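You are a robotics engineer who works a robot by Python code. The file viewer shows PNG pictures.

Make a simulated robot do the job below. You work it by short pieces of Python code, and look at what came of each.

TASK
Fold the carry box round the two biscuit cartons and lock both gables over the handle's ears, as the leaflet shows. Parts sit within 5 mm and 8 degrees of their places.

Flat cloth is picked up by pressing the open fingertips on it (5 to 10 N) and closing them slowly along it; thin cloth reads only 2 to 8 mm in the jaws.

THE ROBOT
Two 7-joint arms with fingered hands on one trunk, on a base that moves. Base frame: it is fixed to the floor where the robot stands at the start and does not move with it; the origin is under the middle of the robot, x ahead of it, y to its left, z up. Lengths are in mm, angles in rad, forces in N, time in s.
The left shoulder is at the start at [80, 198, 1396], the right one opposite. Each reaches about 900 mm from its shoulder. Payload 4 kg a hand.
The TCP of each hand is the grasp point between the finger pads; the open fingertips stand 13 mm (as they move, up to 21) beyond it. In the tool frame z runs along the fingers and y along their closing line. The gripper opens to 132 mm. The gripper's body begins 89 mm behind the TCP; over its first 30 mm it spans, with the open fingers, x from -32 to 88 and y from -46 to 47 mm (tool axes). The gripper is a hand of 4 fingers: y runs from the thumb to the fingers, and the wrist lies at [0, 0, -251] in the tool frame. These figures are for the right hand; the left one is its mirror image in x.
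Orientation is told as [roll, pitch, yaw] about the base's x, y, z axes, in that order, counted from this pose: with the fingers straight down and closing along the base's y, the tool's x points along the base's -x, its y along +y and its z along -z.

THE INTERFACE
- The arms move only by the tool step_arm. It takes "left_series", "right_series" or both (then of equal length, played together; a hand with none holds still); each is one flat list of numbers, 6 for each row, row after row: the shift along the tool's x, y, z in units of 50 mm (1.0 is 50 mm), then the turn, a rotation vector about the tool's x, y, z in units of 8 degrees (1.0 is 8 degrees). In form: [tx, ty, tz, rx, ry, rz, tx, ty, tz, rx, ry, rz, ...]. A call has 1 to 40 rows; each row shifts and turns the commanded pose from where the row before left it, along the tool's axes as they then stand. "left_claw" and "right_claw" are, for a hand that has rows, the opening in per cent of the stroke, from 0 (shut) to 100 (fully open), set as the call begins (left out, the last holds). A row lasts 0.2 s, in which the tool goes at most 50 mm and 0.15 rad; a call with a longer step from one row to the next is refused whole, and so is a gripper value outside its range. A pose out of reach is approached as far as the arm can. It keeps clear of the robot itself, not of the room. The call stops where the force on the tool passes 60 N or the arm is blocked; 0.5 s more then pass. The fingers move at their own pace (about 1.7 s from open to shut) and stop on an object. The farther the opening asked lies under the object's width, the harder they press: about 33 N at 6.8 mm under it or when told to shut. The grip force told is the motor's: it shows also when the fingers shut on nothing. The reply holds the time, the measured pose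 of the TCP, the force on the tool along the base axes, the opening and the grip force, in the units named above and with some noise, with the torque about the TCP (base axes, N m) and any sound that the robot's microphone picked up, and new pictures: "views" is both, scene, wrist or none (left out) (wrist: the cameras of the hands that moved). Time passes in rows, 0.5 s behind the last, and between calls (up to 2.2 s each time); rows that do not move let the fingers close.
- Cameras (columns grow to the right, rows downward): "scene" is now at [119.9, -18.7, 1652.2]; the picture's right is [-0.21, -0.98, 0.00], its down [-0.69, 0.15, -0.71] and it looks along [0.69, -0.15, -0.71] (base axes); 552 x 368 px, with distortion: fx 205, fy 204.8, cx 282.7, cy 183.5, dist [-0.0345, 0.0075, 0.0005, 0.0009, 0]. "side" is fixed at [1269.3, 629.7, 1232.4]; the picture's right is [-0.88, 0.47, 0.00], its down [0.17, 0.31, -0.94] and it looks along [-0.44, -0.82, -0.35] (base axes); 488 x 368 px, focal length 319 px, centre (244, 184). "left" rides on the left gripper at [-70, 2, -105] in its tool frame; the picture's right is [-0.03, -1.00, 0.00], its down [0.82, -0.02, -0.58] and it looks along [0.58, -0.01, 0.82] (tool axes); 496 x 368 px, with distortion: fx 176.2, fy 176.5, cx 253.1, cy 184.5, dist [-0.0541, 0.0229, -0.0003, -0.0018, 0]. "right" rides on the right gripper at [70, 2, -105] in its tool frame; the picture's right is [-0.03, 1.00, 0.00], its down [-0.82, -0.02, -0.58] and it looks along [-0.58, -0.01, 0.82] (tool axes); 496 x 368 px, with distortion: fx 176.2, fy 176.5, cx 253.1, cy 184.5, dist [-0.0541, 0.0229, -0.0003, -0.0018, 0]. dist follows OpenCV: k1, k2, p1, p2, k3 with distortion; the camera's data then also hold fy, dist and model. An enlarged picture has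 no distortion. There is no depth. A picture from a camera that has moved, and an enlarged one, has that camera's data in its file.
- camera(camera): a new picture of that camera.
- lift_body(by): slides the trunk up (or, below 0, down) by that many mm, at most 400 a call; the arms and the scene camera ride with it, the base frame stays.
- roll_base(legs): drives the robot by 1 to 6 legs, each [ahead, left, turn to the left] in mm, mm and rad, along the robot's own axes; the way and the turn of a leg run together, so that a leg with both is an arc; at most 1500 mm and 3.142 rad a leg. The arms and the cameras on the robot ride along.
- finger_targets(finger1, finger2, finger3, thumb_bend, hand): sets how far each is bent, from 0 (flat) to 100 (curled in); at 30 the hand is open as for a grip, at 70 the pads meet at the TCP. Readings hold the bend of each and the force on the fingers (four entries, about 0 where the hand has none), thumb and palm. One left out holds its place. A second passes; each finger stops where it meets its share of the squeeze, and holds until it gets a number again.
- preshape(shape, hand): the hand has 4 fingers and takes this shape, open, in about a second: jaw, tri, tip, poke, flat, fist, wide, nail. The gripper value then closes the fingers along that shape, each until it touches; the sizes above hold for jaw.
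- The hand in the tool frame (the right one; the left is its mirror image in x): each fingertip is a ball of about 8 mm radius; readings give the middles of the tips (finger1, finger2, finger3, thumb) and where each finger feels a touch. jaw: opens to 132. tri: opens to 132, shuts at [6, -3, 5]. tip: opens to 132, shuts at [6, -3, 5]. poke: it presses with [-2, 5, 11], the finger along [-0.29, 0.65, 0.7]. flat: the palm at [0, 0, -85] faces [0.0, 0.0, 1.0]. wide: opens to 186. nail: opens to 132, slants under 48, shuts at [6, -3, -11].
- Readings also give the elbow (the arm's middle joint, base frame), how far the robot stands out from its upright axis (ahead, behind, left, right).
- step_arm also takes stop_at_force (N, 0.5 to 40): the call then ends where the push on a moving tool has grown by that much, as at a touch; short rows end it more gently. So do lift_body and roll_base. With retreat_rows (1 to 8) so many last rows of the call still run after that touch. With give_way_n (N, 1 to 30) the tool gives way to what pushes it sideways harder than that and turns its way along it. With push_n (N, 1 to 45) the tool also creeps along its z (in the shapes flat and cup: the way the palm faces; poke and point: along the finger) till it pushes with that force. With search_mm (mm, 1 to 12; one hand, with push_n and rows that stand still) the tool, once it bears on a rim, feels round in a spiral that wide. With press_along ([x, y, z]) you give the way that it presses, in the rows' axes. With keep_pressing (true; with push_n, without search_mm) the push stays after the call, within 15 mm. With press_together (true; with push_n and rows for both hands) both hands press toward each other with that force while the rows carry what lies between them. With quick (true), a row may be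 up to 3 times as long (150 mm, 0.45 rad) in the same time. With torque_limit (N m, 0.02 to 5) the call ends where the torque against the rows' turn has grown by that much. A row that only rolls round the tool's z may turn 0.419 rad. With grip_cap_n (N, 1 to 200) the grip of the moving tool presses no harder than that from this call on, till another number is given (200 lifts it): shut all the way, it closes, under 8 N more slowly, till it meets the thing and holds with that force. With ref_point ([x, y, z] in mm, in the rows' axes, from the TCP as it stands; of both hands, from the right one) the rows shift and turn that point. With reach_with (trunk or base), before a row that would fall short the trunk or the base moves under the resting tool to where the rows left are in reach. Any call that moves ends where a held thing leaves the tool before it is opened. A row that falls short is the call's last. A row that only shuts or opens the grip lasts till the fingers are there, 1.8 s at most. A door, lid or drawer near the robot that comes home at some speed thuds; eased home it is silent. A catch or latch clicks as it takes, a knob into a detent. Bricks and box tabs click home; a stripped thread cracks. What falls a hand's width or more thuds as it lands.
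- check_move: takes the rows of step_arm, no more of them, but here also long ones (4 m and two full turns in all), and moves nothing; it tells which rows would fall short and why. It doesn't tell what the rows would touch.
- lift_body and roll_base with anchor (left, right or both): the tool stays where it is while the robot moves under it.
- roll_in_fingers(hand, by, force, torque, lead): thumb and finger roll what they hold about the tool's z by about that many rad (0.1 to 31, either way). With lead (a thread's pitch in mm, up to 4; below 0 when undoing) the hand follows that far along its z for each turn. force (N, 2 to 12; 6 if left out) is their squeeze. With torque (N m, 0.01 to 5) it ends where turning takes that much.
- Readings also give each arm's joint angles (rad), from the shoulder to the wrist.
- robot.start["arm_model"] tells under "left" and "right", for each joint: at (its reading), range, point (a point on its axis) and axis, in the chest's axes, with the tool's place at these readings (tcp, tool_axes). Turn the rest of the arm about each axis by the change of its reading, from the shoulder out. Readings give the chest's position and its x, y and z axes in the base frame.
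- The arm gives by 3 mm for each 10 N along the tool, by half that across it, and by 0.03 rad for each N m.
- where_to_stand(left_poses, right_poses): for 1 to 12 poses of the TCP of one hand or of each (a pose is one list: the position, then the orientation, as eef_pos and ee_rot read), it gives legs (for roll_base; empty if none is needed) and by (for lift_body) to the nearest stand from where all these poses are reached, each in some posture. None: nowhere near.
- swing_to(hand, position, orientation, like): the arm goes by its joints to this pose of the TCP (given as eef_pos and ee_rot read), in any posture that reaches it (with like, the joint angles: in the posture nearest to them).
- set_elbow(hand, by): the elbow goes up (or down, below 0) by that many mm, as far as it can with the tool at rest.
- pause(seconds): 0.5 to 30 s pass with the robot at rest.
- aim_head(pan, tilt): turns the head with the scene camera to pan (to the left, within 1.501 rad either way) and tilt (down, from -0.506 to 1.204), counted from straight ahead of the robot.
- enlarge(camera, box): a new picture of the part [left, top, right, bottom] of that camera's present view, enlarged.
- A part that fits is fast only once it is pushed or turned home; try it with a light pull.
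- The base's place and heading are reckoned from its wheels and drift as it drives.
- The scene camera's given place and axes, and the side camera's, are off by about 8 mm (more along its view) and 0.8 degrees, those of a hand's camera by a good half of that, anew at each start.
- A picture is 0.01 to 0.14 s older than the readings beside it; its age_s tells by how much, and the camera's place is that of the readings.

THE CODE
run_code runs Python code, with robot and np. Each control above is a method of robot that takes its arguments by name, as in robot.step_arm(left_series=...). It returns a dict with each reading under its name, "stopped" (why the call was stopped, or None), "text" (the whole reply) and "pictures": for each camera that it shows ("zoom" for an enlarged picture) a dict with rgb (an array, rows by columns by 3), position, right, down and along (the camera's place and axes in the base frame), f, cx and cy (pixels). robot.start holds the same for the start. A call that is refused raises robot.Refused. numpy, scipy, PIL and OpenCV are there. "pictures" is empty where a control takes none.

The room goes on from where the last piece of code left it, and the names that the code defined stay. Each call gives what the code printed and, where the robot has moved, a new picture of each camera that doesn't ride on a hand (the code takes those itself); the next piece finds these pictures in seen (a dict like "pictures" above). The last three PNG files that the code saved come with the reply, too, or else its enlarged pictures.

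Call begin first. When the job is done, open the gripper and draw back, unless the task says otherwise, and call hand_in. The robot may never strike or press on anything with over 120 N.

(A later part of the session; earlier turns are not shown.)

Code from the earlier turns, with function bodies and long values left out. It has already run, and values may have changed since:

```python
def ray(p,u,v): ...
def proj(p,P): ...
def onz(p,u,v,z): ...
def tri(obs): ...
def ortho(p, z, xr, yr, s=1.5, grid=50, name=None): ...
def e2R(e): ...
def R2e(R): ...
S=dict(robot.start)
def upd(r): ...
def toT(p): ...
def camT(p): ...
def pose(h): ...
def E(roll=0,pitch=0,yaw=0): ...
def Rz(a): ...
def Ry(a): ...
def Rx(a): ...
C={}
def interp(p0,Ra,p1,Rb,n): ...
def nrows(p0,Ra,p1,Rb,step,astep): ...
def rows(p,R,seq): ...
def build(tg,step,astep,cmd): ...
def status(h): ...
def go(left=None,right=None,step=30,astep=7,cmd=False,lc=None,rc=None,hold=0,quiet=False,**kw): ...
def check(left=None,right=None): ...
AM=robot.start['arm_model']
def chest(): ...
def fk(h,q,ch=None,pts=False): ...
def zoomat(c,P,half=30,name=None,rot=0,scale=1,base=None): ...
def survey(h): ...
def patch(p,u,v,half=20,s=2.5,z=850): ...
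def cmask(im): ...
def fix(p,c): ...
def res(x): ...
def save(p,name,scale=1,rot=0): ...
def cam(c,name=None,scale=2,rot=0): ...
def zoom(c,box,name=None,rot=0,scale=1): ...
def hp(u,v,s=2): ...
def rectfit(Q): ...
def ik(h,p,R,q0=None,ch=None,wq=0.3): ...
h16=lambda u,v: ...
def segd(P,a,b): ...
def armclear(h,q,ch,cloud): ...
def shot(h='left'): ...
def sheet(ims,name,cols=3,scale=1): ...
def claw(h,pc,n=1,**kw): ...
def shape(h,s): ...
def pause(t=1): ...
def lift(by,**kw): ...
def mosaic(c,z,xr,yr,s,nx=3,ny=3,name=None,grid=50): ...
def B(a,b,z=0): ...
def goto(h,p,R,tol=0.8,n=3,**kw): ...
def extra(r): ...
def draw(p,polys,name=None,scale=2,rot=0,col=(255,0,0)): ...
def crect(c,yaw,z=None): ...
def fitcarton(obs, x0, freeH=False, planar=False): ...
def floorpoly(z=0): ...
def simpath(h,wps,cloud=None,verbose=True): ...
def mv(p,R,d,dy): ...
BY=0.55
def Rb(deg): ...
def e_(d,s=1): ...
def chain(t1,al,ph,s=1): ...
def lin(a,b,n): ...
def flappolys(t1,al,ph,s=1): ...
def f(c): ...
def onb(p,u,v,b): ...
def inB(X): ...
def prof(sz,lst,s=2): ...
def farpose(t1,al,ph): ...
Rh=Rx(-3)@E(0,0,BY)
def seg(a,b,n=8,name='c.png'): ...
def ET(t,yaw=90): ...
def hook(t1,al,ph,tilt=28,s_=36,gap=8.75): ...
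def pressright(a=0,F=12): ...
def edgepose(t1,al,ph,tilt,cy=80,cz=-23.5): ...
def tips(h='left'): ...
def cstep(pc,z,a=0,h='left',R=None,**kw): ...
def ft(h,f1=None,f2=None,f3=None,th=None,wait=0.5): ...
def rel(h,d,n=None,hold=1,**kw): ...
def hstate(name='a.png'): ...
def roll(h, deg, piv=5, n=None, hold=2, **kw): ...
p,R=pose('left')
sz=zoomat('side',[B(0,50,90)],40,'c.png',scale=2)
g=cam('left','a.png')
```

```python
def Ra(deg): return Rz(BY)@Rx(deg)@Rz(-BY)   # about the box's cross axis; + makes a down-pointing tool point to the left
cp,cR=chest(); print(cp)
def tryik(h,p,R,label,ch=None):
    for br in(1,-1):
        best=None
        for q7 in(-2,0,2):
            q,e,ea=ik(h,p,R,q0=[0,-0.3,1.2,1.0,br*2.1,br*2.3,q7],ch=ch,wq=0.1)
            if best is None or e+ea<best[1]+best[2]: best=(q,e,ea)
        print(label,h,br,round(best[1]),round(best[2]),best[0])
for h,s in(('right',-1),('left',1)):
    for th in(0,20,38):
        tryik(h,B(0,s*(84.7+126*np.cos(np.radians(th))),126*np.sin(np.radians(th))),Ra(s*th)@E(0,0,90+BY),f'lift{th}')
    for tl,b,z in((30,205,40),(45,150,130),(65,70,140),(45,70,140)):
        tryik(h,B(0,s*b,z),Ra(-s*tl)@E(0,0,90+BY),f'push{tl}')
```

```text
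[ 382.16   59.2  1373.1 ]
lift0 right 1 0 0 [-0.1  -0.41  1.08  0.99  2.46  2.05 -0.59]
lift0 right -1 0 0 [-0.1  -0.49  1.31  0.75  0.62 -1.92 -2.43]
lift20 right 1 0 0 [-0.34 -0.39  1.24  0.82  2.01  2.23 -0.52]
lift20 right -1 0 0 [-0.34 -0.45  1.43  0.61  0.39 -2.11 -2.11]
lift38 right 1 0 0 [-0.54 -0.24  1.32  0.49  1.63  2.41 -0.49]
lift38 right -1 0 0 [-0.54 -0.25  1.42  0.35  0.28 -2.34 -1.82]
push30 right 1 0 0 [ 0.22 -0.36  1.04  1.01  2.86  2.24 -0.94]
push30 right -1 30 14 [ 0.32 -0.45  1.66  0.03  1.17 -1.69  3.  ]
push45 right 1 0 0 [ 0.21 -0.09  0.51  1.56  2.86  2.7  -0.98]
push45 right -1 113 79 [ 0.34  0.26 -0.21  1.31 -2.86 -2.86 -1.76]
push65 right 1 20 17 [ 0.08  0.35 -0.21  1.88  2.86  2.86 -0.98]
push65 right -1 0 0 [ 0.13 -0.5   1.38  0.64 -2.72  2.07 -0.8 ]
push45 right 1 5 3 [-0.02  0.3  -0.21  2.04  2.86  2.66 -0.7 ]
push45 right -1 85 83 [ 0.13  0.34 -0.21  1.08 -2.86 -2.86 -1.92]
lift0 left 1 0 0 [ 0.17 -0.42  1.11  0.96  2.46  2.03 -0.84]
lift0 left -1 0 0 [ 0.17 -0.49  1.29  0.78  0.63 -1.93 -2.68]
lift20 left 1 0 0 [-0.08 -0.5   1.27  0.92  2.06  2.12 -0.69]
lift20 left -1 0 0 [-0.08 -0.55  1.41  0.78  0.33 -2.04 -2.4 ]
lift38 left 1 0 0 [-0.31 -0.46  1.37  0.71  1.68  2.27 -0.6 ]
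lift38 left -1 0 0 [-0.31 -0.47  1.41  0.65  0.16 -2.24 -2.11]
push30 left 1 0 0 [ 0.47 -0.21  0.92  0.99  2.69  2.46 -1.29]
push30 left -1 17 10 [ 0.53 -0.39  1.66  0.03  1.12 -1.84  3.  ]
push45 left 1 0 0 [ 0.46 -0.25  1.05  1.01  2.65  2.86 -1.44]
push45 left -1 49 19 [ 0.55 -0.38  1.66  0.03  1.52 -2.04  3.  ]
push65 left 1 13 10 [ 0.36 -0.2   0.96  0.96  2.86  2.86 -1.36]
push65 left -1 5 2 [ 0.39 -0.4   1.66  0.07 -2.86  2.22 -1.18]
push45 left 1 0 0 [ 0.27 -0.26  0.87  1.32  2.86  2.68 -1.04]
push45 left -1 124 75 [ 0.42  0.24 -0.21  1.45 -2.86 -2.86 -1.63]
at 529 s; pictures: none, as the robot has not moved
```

```python
def margin(h,q):
    lo,hi=np.array(AM[h]['range']).T; return np.minimum(q-lo,hi-q).min()
for h,s,yaw in(('right',-1,0),('left',1,180)):
  for fw in (0,15,25):
    for tl in (35,45,55):
        out=[]
        for b,z in((235,25),(170,130),(62,145)):
            R=Rb(-fw)@Ra(-s*tl)@E(0,0,yaw+BY)
            o=[]
            for q0 in([0,-0.3,1.2,1.0,2.3,2.2,0.7],[0,-0.3,1.2,1.0,1.0,-2.0,-1.2]):
                q,e,ea=ik(h,B(0,s*b,z),R,q0=q0,wq=1); o.append((round(e+ea),round(margin(h,q),2)))
            out.append(o)
        print(h,fw,tl,out)
p,R=pose('right'); go(right=[(p+[0,0,20],Rh),(B(0,-240,90),E(0,0,0))],step=10)
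shape('right','poke'); pause(2.5); print(S['right_fingertips'],S['right_bend'])
cam('right','a.png');
```

```text
right 0 35 [[(0, np.float64(0.0)), (0, np.float64(0.51))], [(0, np.float64(0.06)), (0, np.float64(0.11))], [(0, np.float64(0.0)), (0, np.float64(0.16))]]
right 0 45 [[(1, np.float64(0.0)), (0, np.float64(0.58))], [(0, np.float64(0.0)), (0, np.float64(0.16))], [(8, np.float64(0.0)), (0, np.float64(0.23))]]
right 0 55 [[(11, np.float64(0.0)), (0, np.float64(0.45))], [(4, np.float64(0.0)), (0, np.float64(0.23))], [(26, np.float64(0.0)), (0, np.float64(0.3))]]
right 15 35 [[(12, np.float64(0.0)), (0, np.float64(0.57))], [(0, np.float64(0.0)), (0, np.float64(0.29))], [(1, np.float64(0.0)), (0, np.float64(0.32))]]
right 15 45 [[(22, np.float64(0.0)), (0, np.float64(0.61))], [(10, np.float64(0.0)), (0, np.float64(0.3))], [(18, np.float64(0.0)), (0, np.float64(0.36))]]
right 15 55 [[(30, np.float64(0.0)), (0, np.float64(0.64))], [(20, np.float64(0.0)), (0, np.float64(0.34))], [(36, np.float64(0.0)), (0, np.float64(0.41))]]
right 25 35 [[(27, np.float64(0.0)), (0, np.float64(0.56))], [(11, np.float64(0.0)), (0, np.float64(0.38))], [(9, np.float64(0.0)), (0, np.float64(0.38))]]
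right 25 45 [[(38, np.float64(0.0)), (0, np.float64(0.66))], [(23, np.float64(0.0)), (0, np.float64(0.41))], [(25, np.float64(0.0)), (0, np.float64(0.41))]]
right 25 55 [[(43, np.float64(0.0)), (0, np.float64(0.73))], [(32, np.float64(0.0)), (0, np.float64(0.43))], [(42, np.float64(0.0)), (0, np.float64(0.47))]]
left 0 35 [[(0, np.float64(0.08)), (0, np.float64(0.54))], [(0, np.float64(0.21)), (0, np.float64(0.06))], [(0, np.float64(0.07)), (0, np.float64(0.06))]]
left 0 45 [[(0, np.float64(0.02)), (0, np.float64(0.4))], [(0, np.float64(0.12)), (0, np.float64(0.11))], [(0, np.float64(0.0)), (0, np.float64(0.11))]]
left 0 55 [[(0, np.float64(0.0)), (0, np.float64(0.26))], [(0, np.float64(0.04)), (0, np.float64(0.18))], [(5, np.float64(0.0)), (0, np.float64(0.18))]]
left 15 35 [[(0, np.float64(0.0)), (0, np.float64(0.6))], [(0, np.float64(0.0)), (0, np.float64(0.21))], [(0, np.float64(0.0)), (0, np.float64(0.25))]]
left 15 45 [[(4, np.float64(0.0)), (0, np.float64(0.6))], [(0, np.float64(0.0)), (0, np.float64(0.22))], [(9, np.float64(0.0)), (0, np.float64(0.26))]]
left 15 55 [[(6, np.float64(0.0)), (0, np.float64(0.43))], [(2, np.float64(0.0)), (0, np.float64(0.26))], [(18, np.float64(0.0)), (0, np.float64(0.3))]]
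left 25 35 [[(17, np.float64(0.0)), (0, np.float64(0.64))], [(2, np.float64(0.0)), (0, np.float64(0.34))], [(8, np.float64(0.0)), (0, np.float64(0.35))]]
left 25 45 [[(20, np.float64(0.0)), (0, np.float64(0.68))], [(7, np.float64(0.0)), (0, np.float64(0.32))], [(21, np.float64(0.0)), (0, np.float64(0.39))]]
left 25 55 [[(19, np.float64(0.0)), (0, np.float64(0.52))], [(11, np.float64(0.0)), (0, np.float64(0.34))], [(31, np.float64(0.0)), (0, np.float64(0.39))]]
right: p=[ 828.9 -130.2  937.3] rpy=[-1.8 -0.3  0.1] F=[ 0.4  0.6 -1.4] w=130.7 g=0.0 ff=[0.0, 0.0, 0.1, 0.1, 0.1, 0.1] q=[-0.04 -0.37  1.03  1.31  2.07  2.56  0.56]
[[17.8, 11.8, -33.6], [-18.3, 10.7, -33.3], [-17.3, -11.8, -32.8], [-0.1, -0.3, 5.9]] [81.0, 81.0, 80.0, 31.0]
at 535 s; pictures: scene, side, a.png
```

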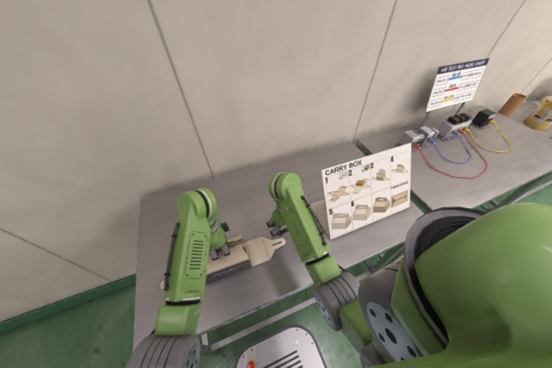

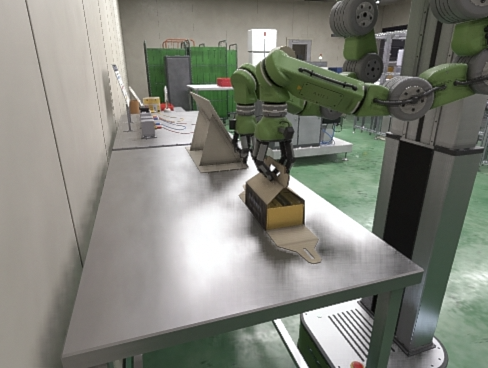

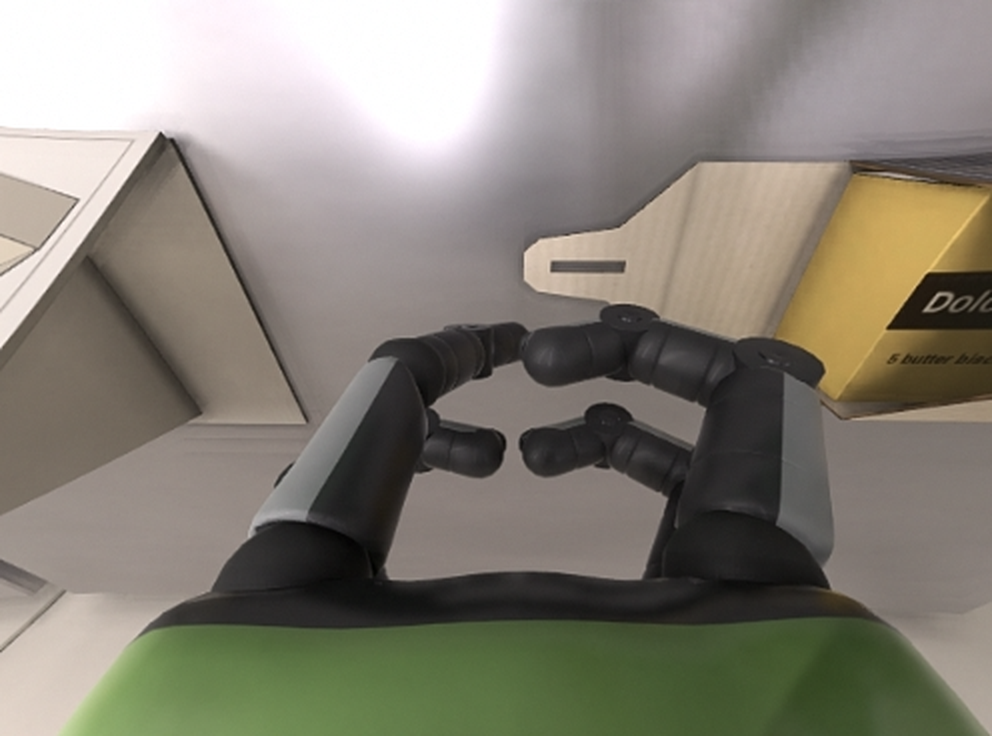

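```python
se=zoom('side',[240,215,440,330],'a.png',scale=2)
print(S['left_bend'])
```

```text
[68.0, 68.0, 68.0, 67.0]
at 535 s; pictures: a.png
```

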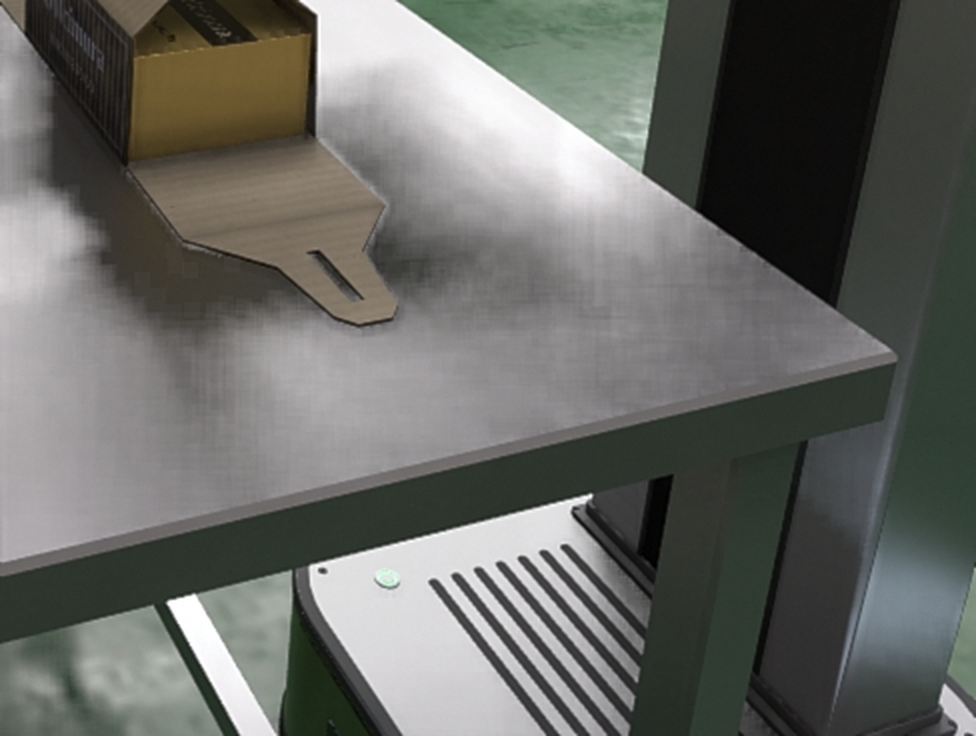

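```python
for uv in[(0,561),(450,455),(893,351),(0,575),(898,360),(378,322),(127,165),(317,136)]: print(uv,onz(se,*hp(*uv),850.5))
```

```text
(0, 561) [1024.95  437.09  850.5 ]
(450, 455) [850.54 437.25 850.5 ]
(893, 351) [642.65 437.64 850.5 ]
(0, 575) [1026.88  443.24  850.5 ]
(898, 360) [645.67 443.07 850.5 ]
(378, 322) [832.1  354.08 850.5 ]
(127, 165) [881.83 194.6  850.5 ]
(317, 136) [776.05 196.49 850.5 ]
at 535 s; pictures: none, as the robot has not moved
```

```python
cp,cR=chest()
for sh,db in((60,0),(115,0),(115,60),(115,115),(115,170)):
  ch=(cp+[0,db,0],cR)
  for h,s,yaw in(('right',-1,0),('left',1,180)):
    res_=[]
    for tl in (28,35):
        for b,z in((235,-8 if s>0 else 30),(170,130),(62,145)):
            R=Ra(-s*tl)@E(0,0,yaw+BY)
            q,e,ea=ik(h,B(0,s*b,z)+[0,sh,0],R,q0=[0,-0.3,1.0,1.1,2.3,2.2,0.7],ch=ch,wq=1); res_.append(f'{e+ea:.0f}/{q[4]:.2f},{q[5]:.2f}')
    print(sh,db,h,res_)
```

```text
60 0 right ['0/2.86,2.20', '0/2.70,2.47', '0/2.77,2.32', '0/2.86,2.40', '0/2.86,2.42', '0/2.86,2.38']
60 0 left ['0/2.72,2.28', '0/2.47,2.69', '0/2.54,2.68', '0/2.77,2.33', '0/2.54,2.74', '0/2.64,2.70']
115 0 right ['0/2.86,2.20', '0/2.76,2.36', '0/2.80,2.22', '6/2.86,2.36', '0/2.86,2.41', '0/2.86,2.33']
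115 0 left ['0/2.70,2.26', '0/2.44,2.69', '0/2.49,2.71', '0/2.75,2.30', '0/2.49,2.74', '0/2.57,2.75']
115 60 right ['0/2.85,2.21', '0/2.70,2.48', '0/2.76,2.33', '0/2.86,2.40', '0/2.85,2.44', '0/2.86,2.39']
115 60 left ['0/2.72,2.28', '0/2.48,2.69', '0/2.55,2.67', '0/2.77,2.33', '0/2.54,2.74', '0/2.65,2.69']
115 115 right ['0/2.79,2.30', '0/2.63,2.57', '0/2.72,2.44', '0/2.86,2.35', '0/2.76,2.57', '0/2.86,2.42']
115 115 left ['0/2.76,2.26', '0/2.52,2.67', '0/2.61,2.61', '0/2.82,2.31', '0/2.60,2.71', '0/2.74,2.60']
115 170 right ['0/2.72,2.36', '0/2.56,2.64', '0/2.65,2.54', '0/2.79,2.41', '0/2.66,2.66', '0/2.82,2.50']
115 170 left ['0/2.82,2.21', '0/2.58,2.63', '0/2.67,2.52', '0/2.86,2.31', '0/2.69,2.65', '0/2.84,2.47']
at 535 s; pictures: none, as the robot has not moved
```

```python
ft('left',70,70,70,70,wait=1)
r=upd(robot.roll_base(legs=[[-6,30,0]],stop_at_force=8)); extra(r); status('left'); print(S['robot x, y, heading'])
r=upd(robot.aim_head(pan=0.1,tilt=1.0))
sz=zoomat('side',[B(0,70,70)],60,'c.png',scale=2); g=cam('left','a.png')
```

```text
left: p=[831.8 110.  966.1] rpy=[ 0.2  0.2 90.2] F=[0.6 0.6 3.5] w=2.1 g=8.5 ff=[1.7, 6.8, 6.9, 0.0, 1.5, 0.1] q=[-0.37 -0.4   1.4   0.89  2.22  2.41 -0.54]
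[69.0, 69.0, 69.0, 70.0]
[[-6.3, 17.4, 109.9], [-6.3, -18.6, 107.9], [10.5, -18.4, 109.0], [11.1, 18.4, 110.1]]
left: p=[827.1 140.9 966.4] rpy=[ 0.2  0.1 90.4] F=[-0.5  1.6  3.4] w=2.1 g=8.9 ff=[1.8, 7.0, 7.3, 0.0, 1.4, 0.0] q=[-0.37 -0.4   1.4   0.88  2.22  2.41 -0.54]
[382.6, 19.5, -0.176]
at 540 s; pictures: scene, side, c.png, a.png
```

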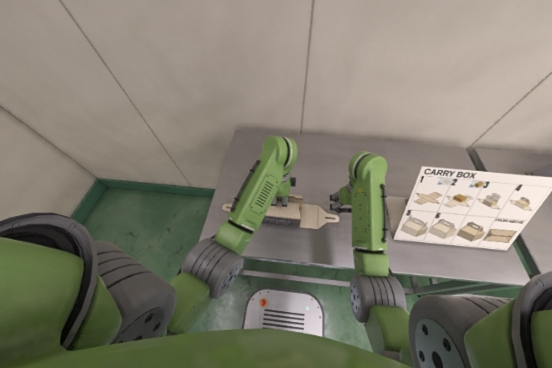

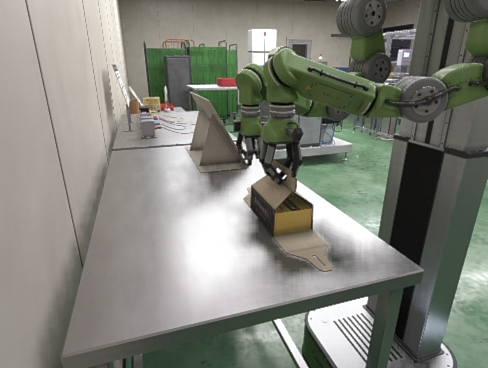

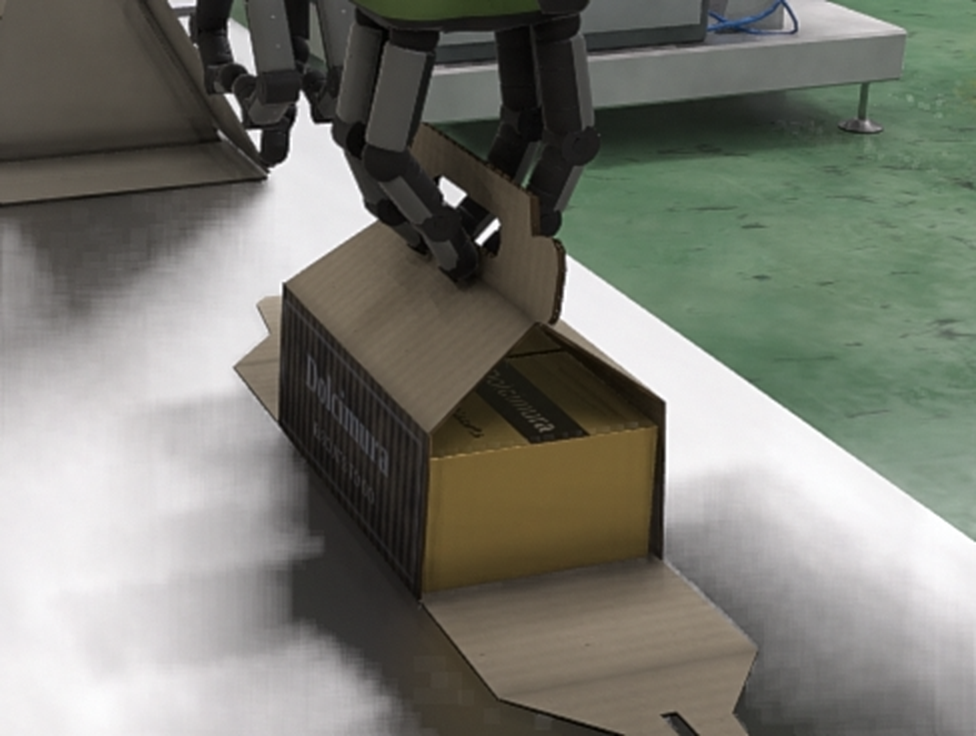

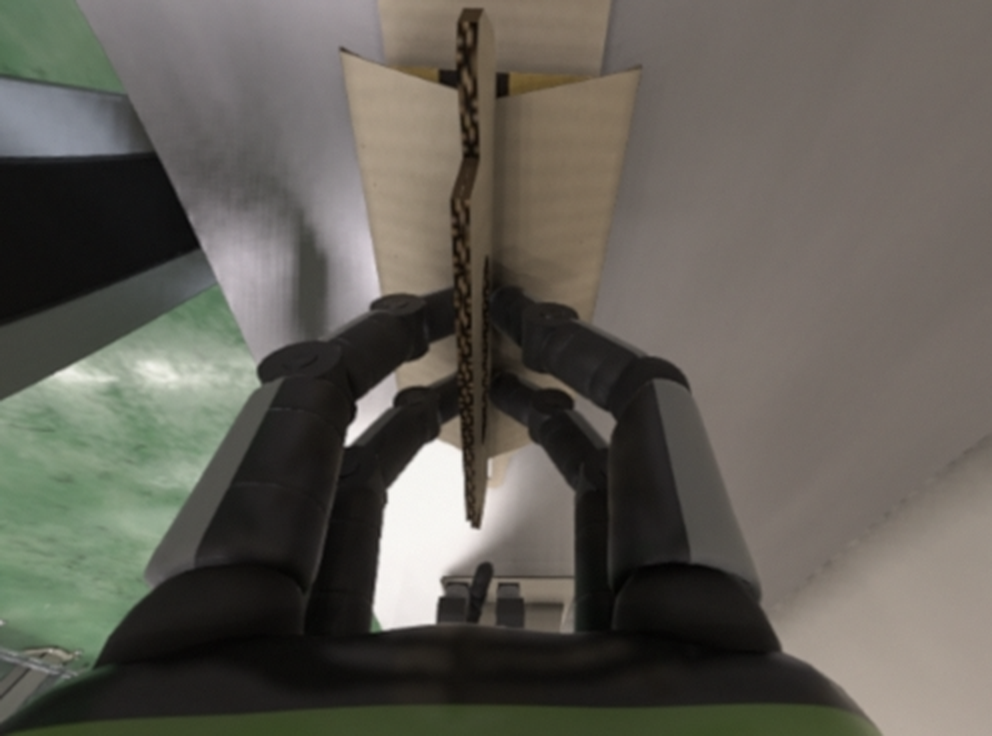

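```python
r=upd(robot.roll_base(legs=[[0,85,0]],stop_at_force=8)); extra(r); status('left'); print(S['robot x, y, heading'])
BOX=np.array([824.5,226.5,851.5]); BY=0.65
shape('right','nail'); claw('right',36); 
go(right=(B(0,-215,75),E(0,0,90+BY)),step=15); pause(1.5)
cam('right','a.png')
mo=mosaic('right',851.5,(740,910),(-40,190),5,nx=1,ny=2,name='o1.png',grid=20)
sz=zoomat('side',[B(0,130,50)],75,'c.png',scale=2)
```

```text
left: p=[825.7 229.7 966.4] rpy=[ 0.2  0.2 90.5] F=[ 0.3 -0.7  2.2] w=2.0 g=8.7 ff=[1.9, 6.4, 6.7, 0.0, 1.5, 0.2] q=[-0.37 -0.4   1.4   0.88  2.22  2.42 -0.54]
[400.9, 109.2, -0.176]
right: p=[827.   11.7 926.6] rpy=[-0.  -0.1 90.8] F=[ 0.2 -0.1 -0.5] w=47.8 g=0.0 ff=[0.0, 0.0, 0.0, 0.0, 0.0, 0.0] q=[-0.09 -0.46  1.22  1.1   2.26  2.36 -0.81]
at 550 s; pictures: scene, side, a.png, o1.png, c.png
```

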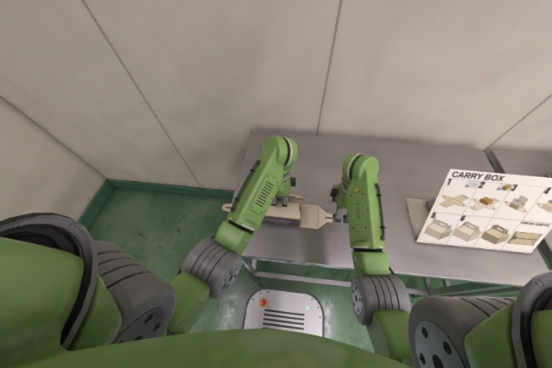

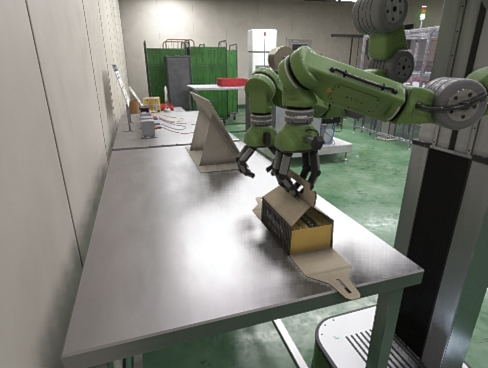

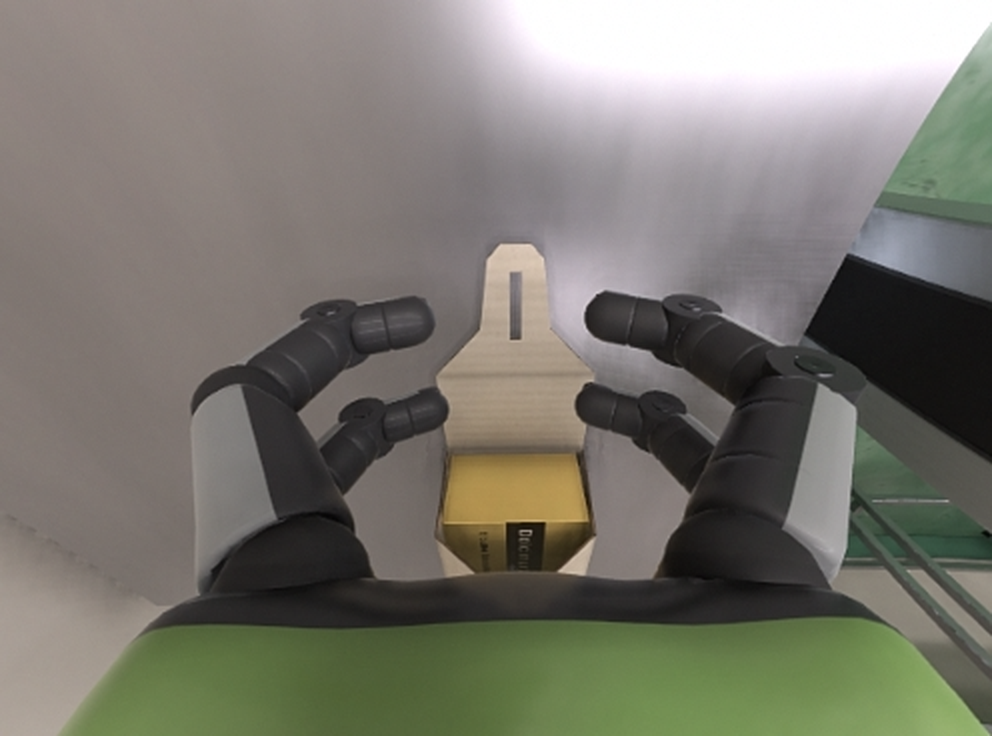

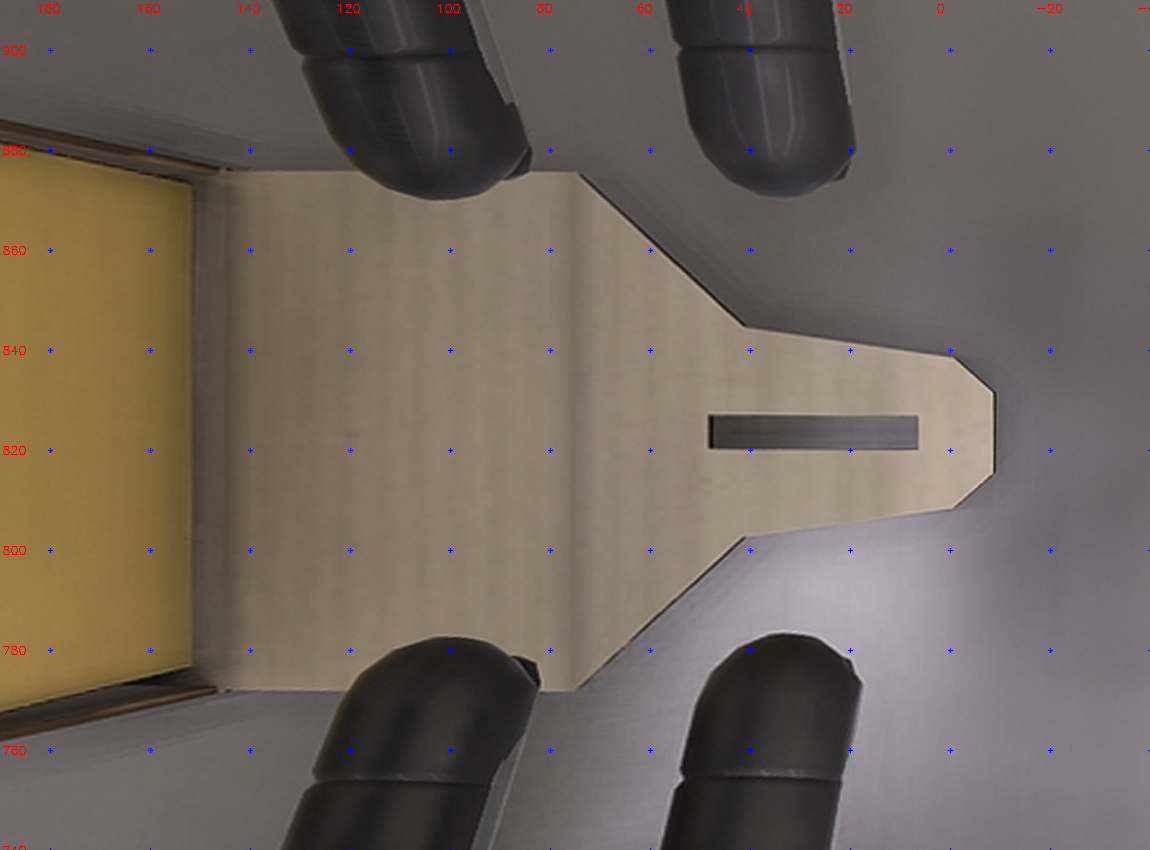

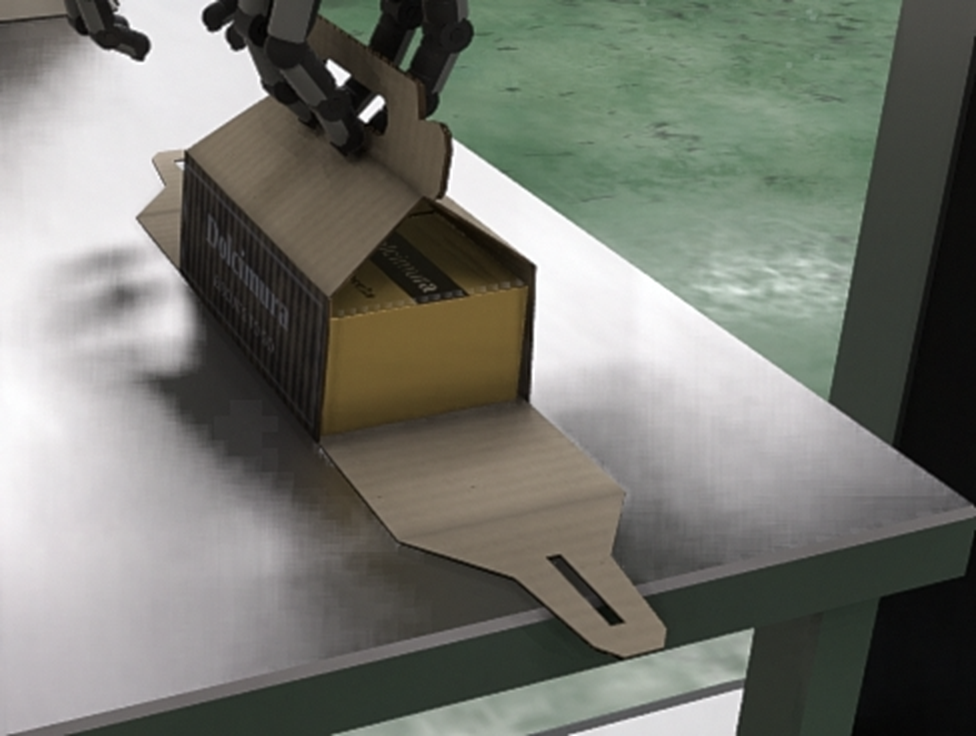

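```python
BOX=np.array([824,229.8,851.5]); BY=0.0
print(onz(sz,*hp(320,440),850.5),onz(sz,*hp(529,402),850.5))
ft('left',67,67,67,66)
rel('left',[0,30,0],n=10,stop_at_force=5); status('left')
ft('left',70,70,70,70,wait=1)
g=cam('right'); draw(g,[floorpoly()],'a.png')
sz=zoomat('side',[B(0,60,70)],60); draw(sz,[floorpoly()],'c.png'); cam('left','b.png');
```

```text
[874.16 311.64 850.5 ] [770.58 313.12 850.5 ]
left: p=[826.7 228.9 968.1] rpy=[ 0.2  0.  90.5] F=[-0.1  0.7  1.5] w=12.8 g=0.7 ff=[0.3, 0.1, 0.1, 0.0, 0.3, 0.0] q=[-0.38 -0.4   1.41  0.88  2.22  2.42 -0.54]
[67.0, 66.0, 64.0, 65.0]
[[-11.2, 17.5, 111.2], [-11.3, -18.8, 110.6], [19.8, -19.0, 110.4], [17.6, 17.1, 111.3]]
left: p=[824.4 258.4 968.2] rpy=[ 0.2  0.  90.5] F=[ 0.6 -0.3  0.6] w=12.8 g=0.6 ff=[0.0, 0.9, 1.0, 0.0, 0.1, 0.0] q=[-0.3  -0.46  1.44  0.91  2.22  2.42 -0.61]
left: p=[824.4 258.4 968.2] rpy=[ 0.2 -0.1 90.6] F=[0.  0.5 1.1] w=2.8 g=4.1 ff=[3.3, 1.4, 2.0, 0.1, 1.5, 0.1] q=[-0.3  -0.46  1.44  0.91  2.22  2.42 -0.61]
[66.0, 66.0, 72.0, 70.0]
[[-13.1, 46.5, 109.4], [-13.6, 10.0, 111.9], [3.4, 10.3, 113.4], [4.8, 47.4, 112.0]]
at 557 s; pictures: scene, side, a.png, c.png, b.png
```

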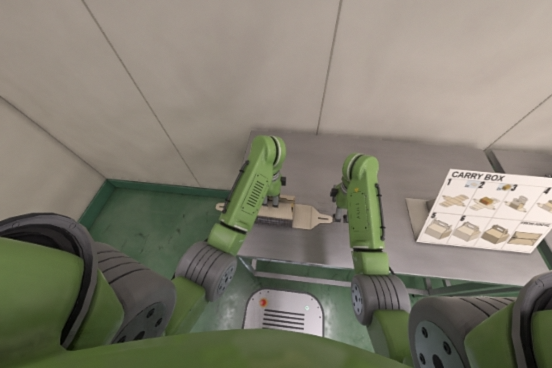

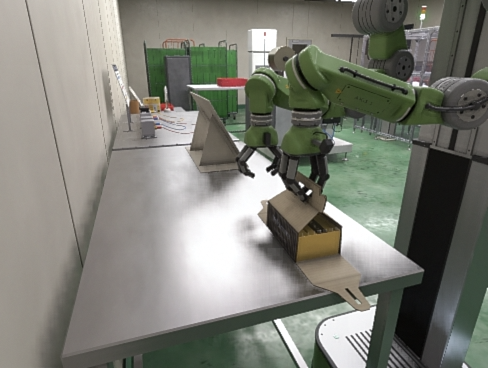

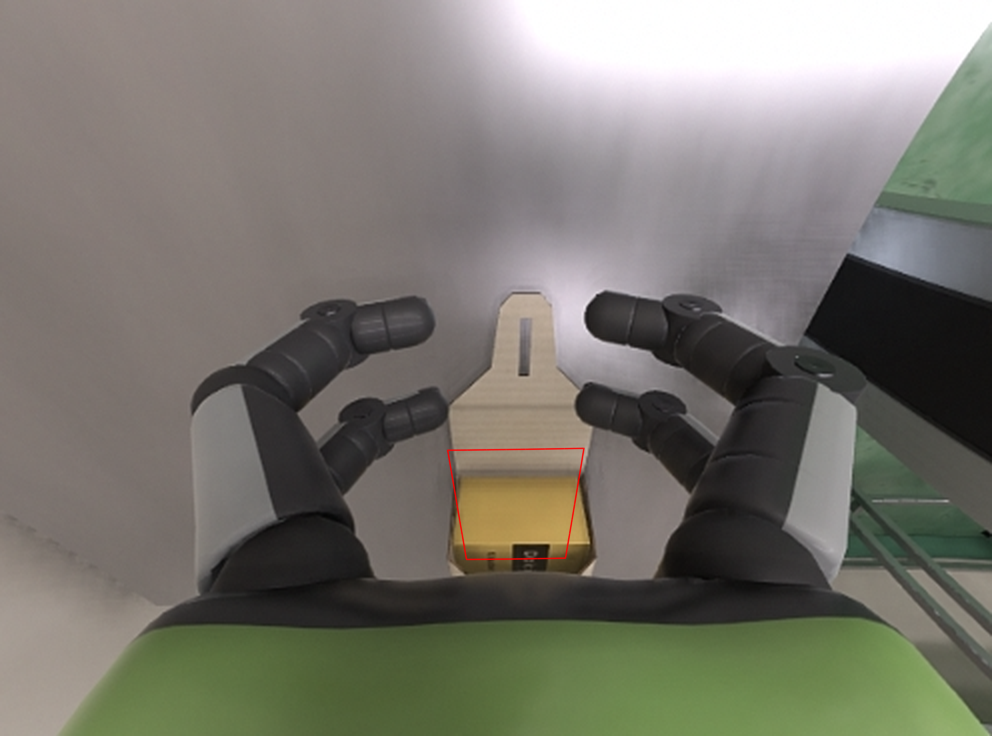

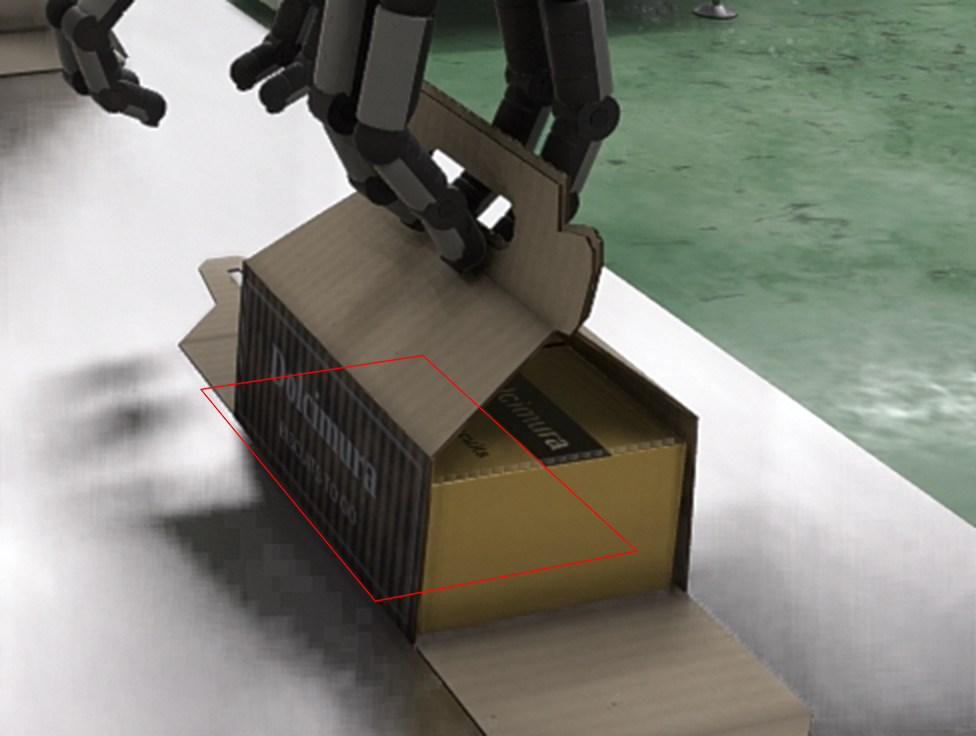

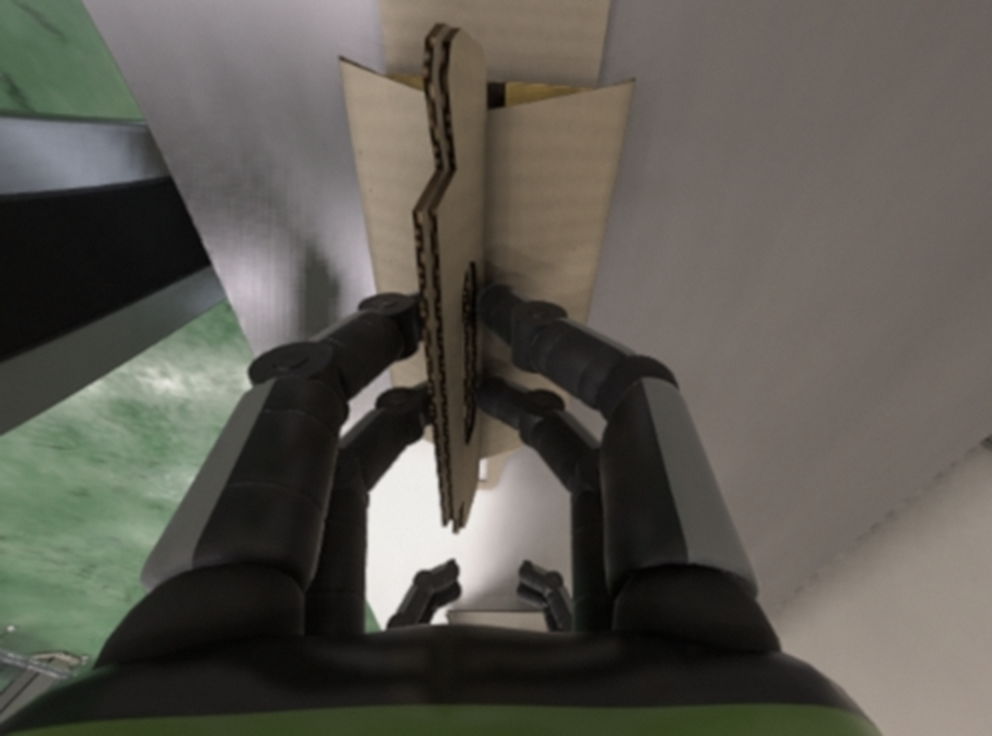

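```python
BOX=np.array([819,259,851.5])
for v in (62,55,45): ft('left',v,v,v,v-1,wait=0.5)
rel('left',[0,0,10])
ft('left',32,32,32,32,wait=1)
sz=zoomat('side',[B(0,40,90)],70); draw(sz,[floorpoly()],'c.png'); cam('left','b.png');
```

```text
left: p=[824.3 258.5 968.2] rpy=[ 0.2  0.1 90.5] F=[0.4 0.1 0.9] w=27.3 g=0.6 ff=[0.4, 0.1, 0.3, 0.0, 0.0, 0.1] q=[-0.3  -0.46  1.44  0.91  2.22  2.42 -0.61]
[62.0, 60.0, 62.0, 61.0]
[[-14.6, 17.5, 109.8], [-18.4, -17.7, 112.7], [27.0, -18.4, 111.0], [27.0, 19.0, 111.7]]
left: p=[824.3 258.5 968.1] rpy=[ 0.2  0.1 90.5] F=[ 0.1  0.8 -0.2] w=52.2 g=0.5 ff=[0.4, 0.0, 0.4, 0.1, 0.0, 0.0] q=[-0.3  -0.46  1.44  0.91  2.22  2.42 -0.61]
[55.0, 55.0, 56.0, 54.0]
[[-26.5, 17.0, 110.2], [-27.4, -18.7, 111.2], [35.3, -18.0, 110.9], [41.0, 18.4, 111.0]]
left: p=[824.4 258.6 968.1] rpy=[ 0.2  0.1 90.5] F=[-0.7 -0.2 -0.4] w=83.9 g=0.8 ff=[0.1, 0.0, 0.2, 0.0, 0.0, 0.1] q=[-0.3  -0.46  1.44  0.91  2.22  2.42 -0.61]
[45.0, 45.0, 45.0, 44.0]
[[-42.2, 17.2, 110.1], [-43.2, -19.0, 112.0], [54.4, -17.8, 110.1], [56.7, 18.8, 111.2]]
left: p=[826.2 258.9 978.3] rpy=[ 0.2  0.1 90.5] F=[-0.  -0.4  1.4] w=126.7 g=0.2 ff=[0.0, 0.0, 0.1, 0.0, 0.1, 0.0] q=[-0.3  -0.46  1.47  0.89  2.19  2.45 -0.64]
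[32.0, 32.0, 32.0, 32.0]
[[-63.4, 16.9, 122.3], [-62.6, -18.5, 122.3], [78.5, -18.1, 121.5], [78.1, 18.1, 121.0]]
at 566 s; pictures: scene, side, c.png, b.png
```

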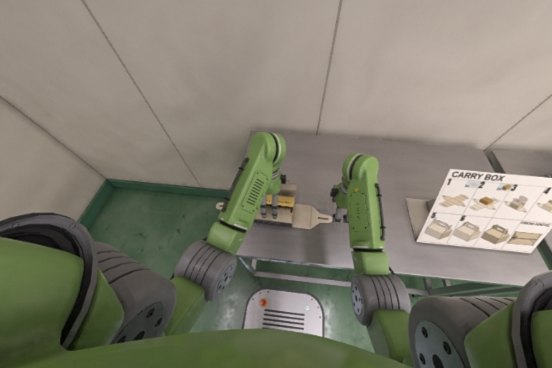

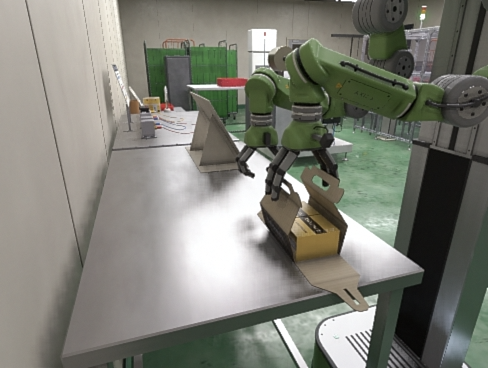

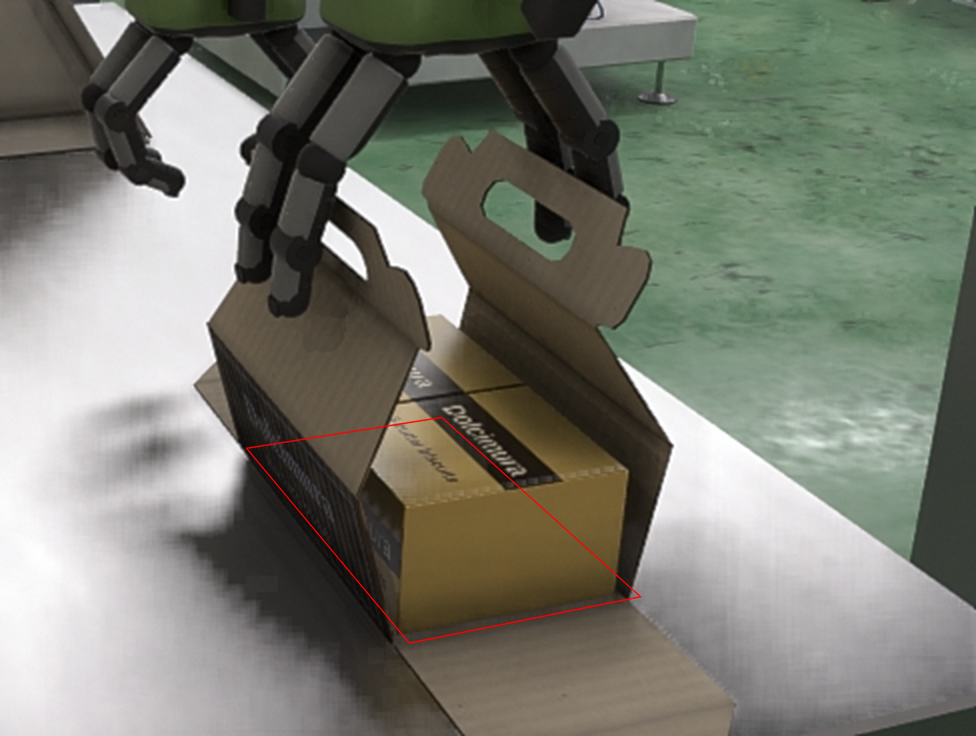

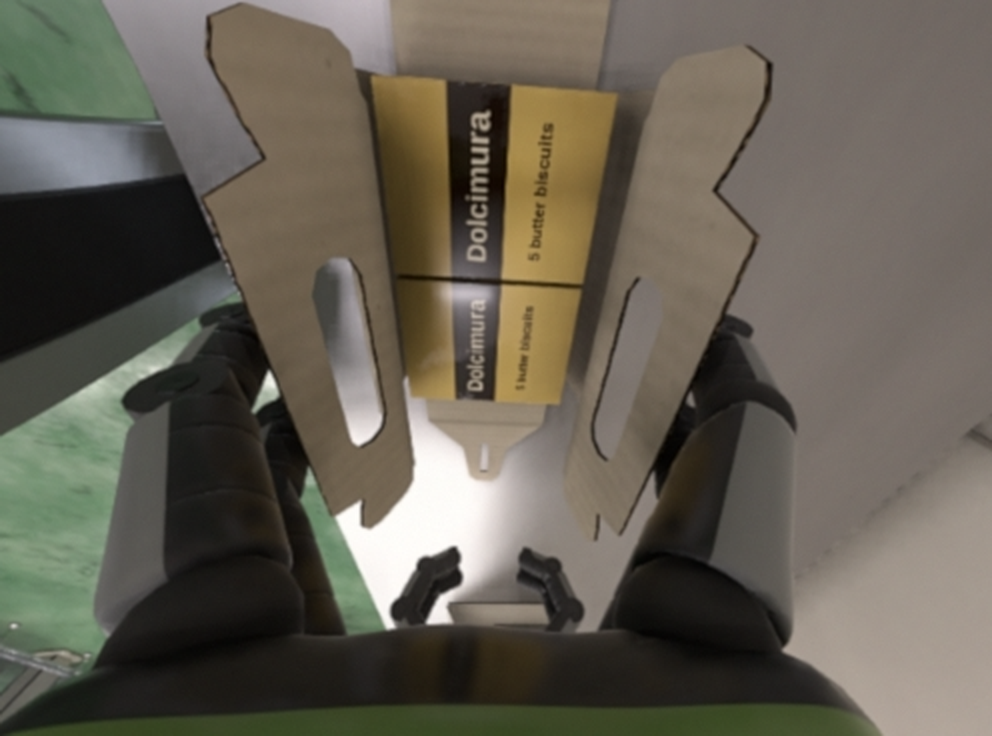

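```python
ft('left',10,10,10,10,wait=1.5)
p,R=pose('left'); go(left=(p+[0,0,55],E(0,0,90)),step=8)
sz=zoomat('side',[B(0,40,90)],75); draw(sz,[floorpoly()],'c.png'); cam('left','b.png')
go(right=(B(0,-200,60),E(0,0,90)),step=15); pause(1)
mo=mosaic('right',851.5,(740,910),(-10,220),5,nx=1,ny=2,name='o1.png',grid=20)
```

```text
left: p=[826.2 258.9 978.3] rpy=[ 0.2  0.1 90.5] F=[0.3 0.2 0.1] w=173.7 g=0.0 ff=[0.0, 0.0, 0.0, 0.0, 0.0, 0.1] q=[-0.3  -0.46  1.47  0.89  2.19  2.45 -0.64]
[10.0, 10.0, 10.0, 12.0]
[[-86.5, 18.1, 133.1], [-86.2, -19.5, 132.8], [101.4, -17.9, 132.2], [101.2, 18.8, 132.2]]
left: p=[ 824.7  259.1 1033.6] rpy=[ 0.2  0.1 90. ] F=[ 0.2 -0.5 -0.1] w=173.7 g=0.1 ff=[0.0, 0.1, 0.1, 0.0, 0.0, 0.0] q=[-0.3  -0.44  1.62  0.86  1.93  2.77 -0.92]
right: p=[819.   59.4 910.8] rpy=[ 0.1  0.1 90.1] F=[ 0.8  0.1 -0.4] w=47.8 g=0.0 ff=[0.1, 0.0, 0.1, 0.0, 0.0, 0.0] q=[-0.22 -0.43  1.16  1.15  2.23  2.4  -0.69]
at 572 s; pictures: scene, side, c.png, b.png, o1.png
```

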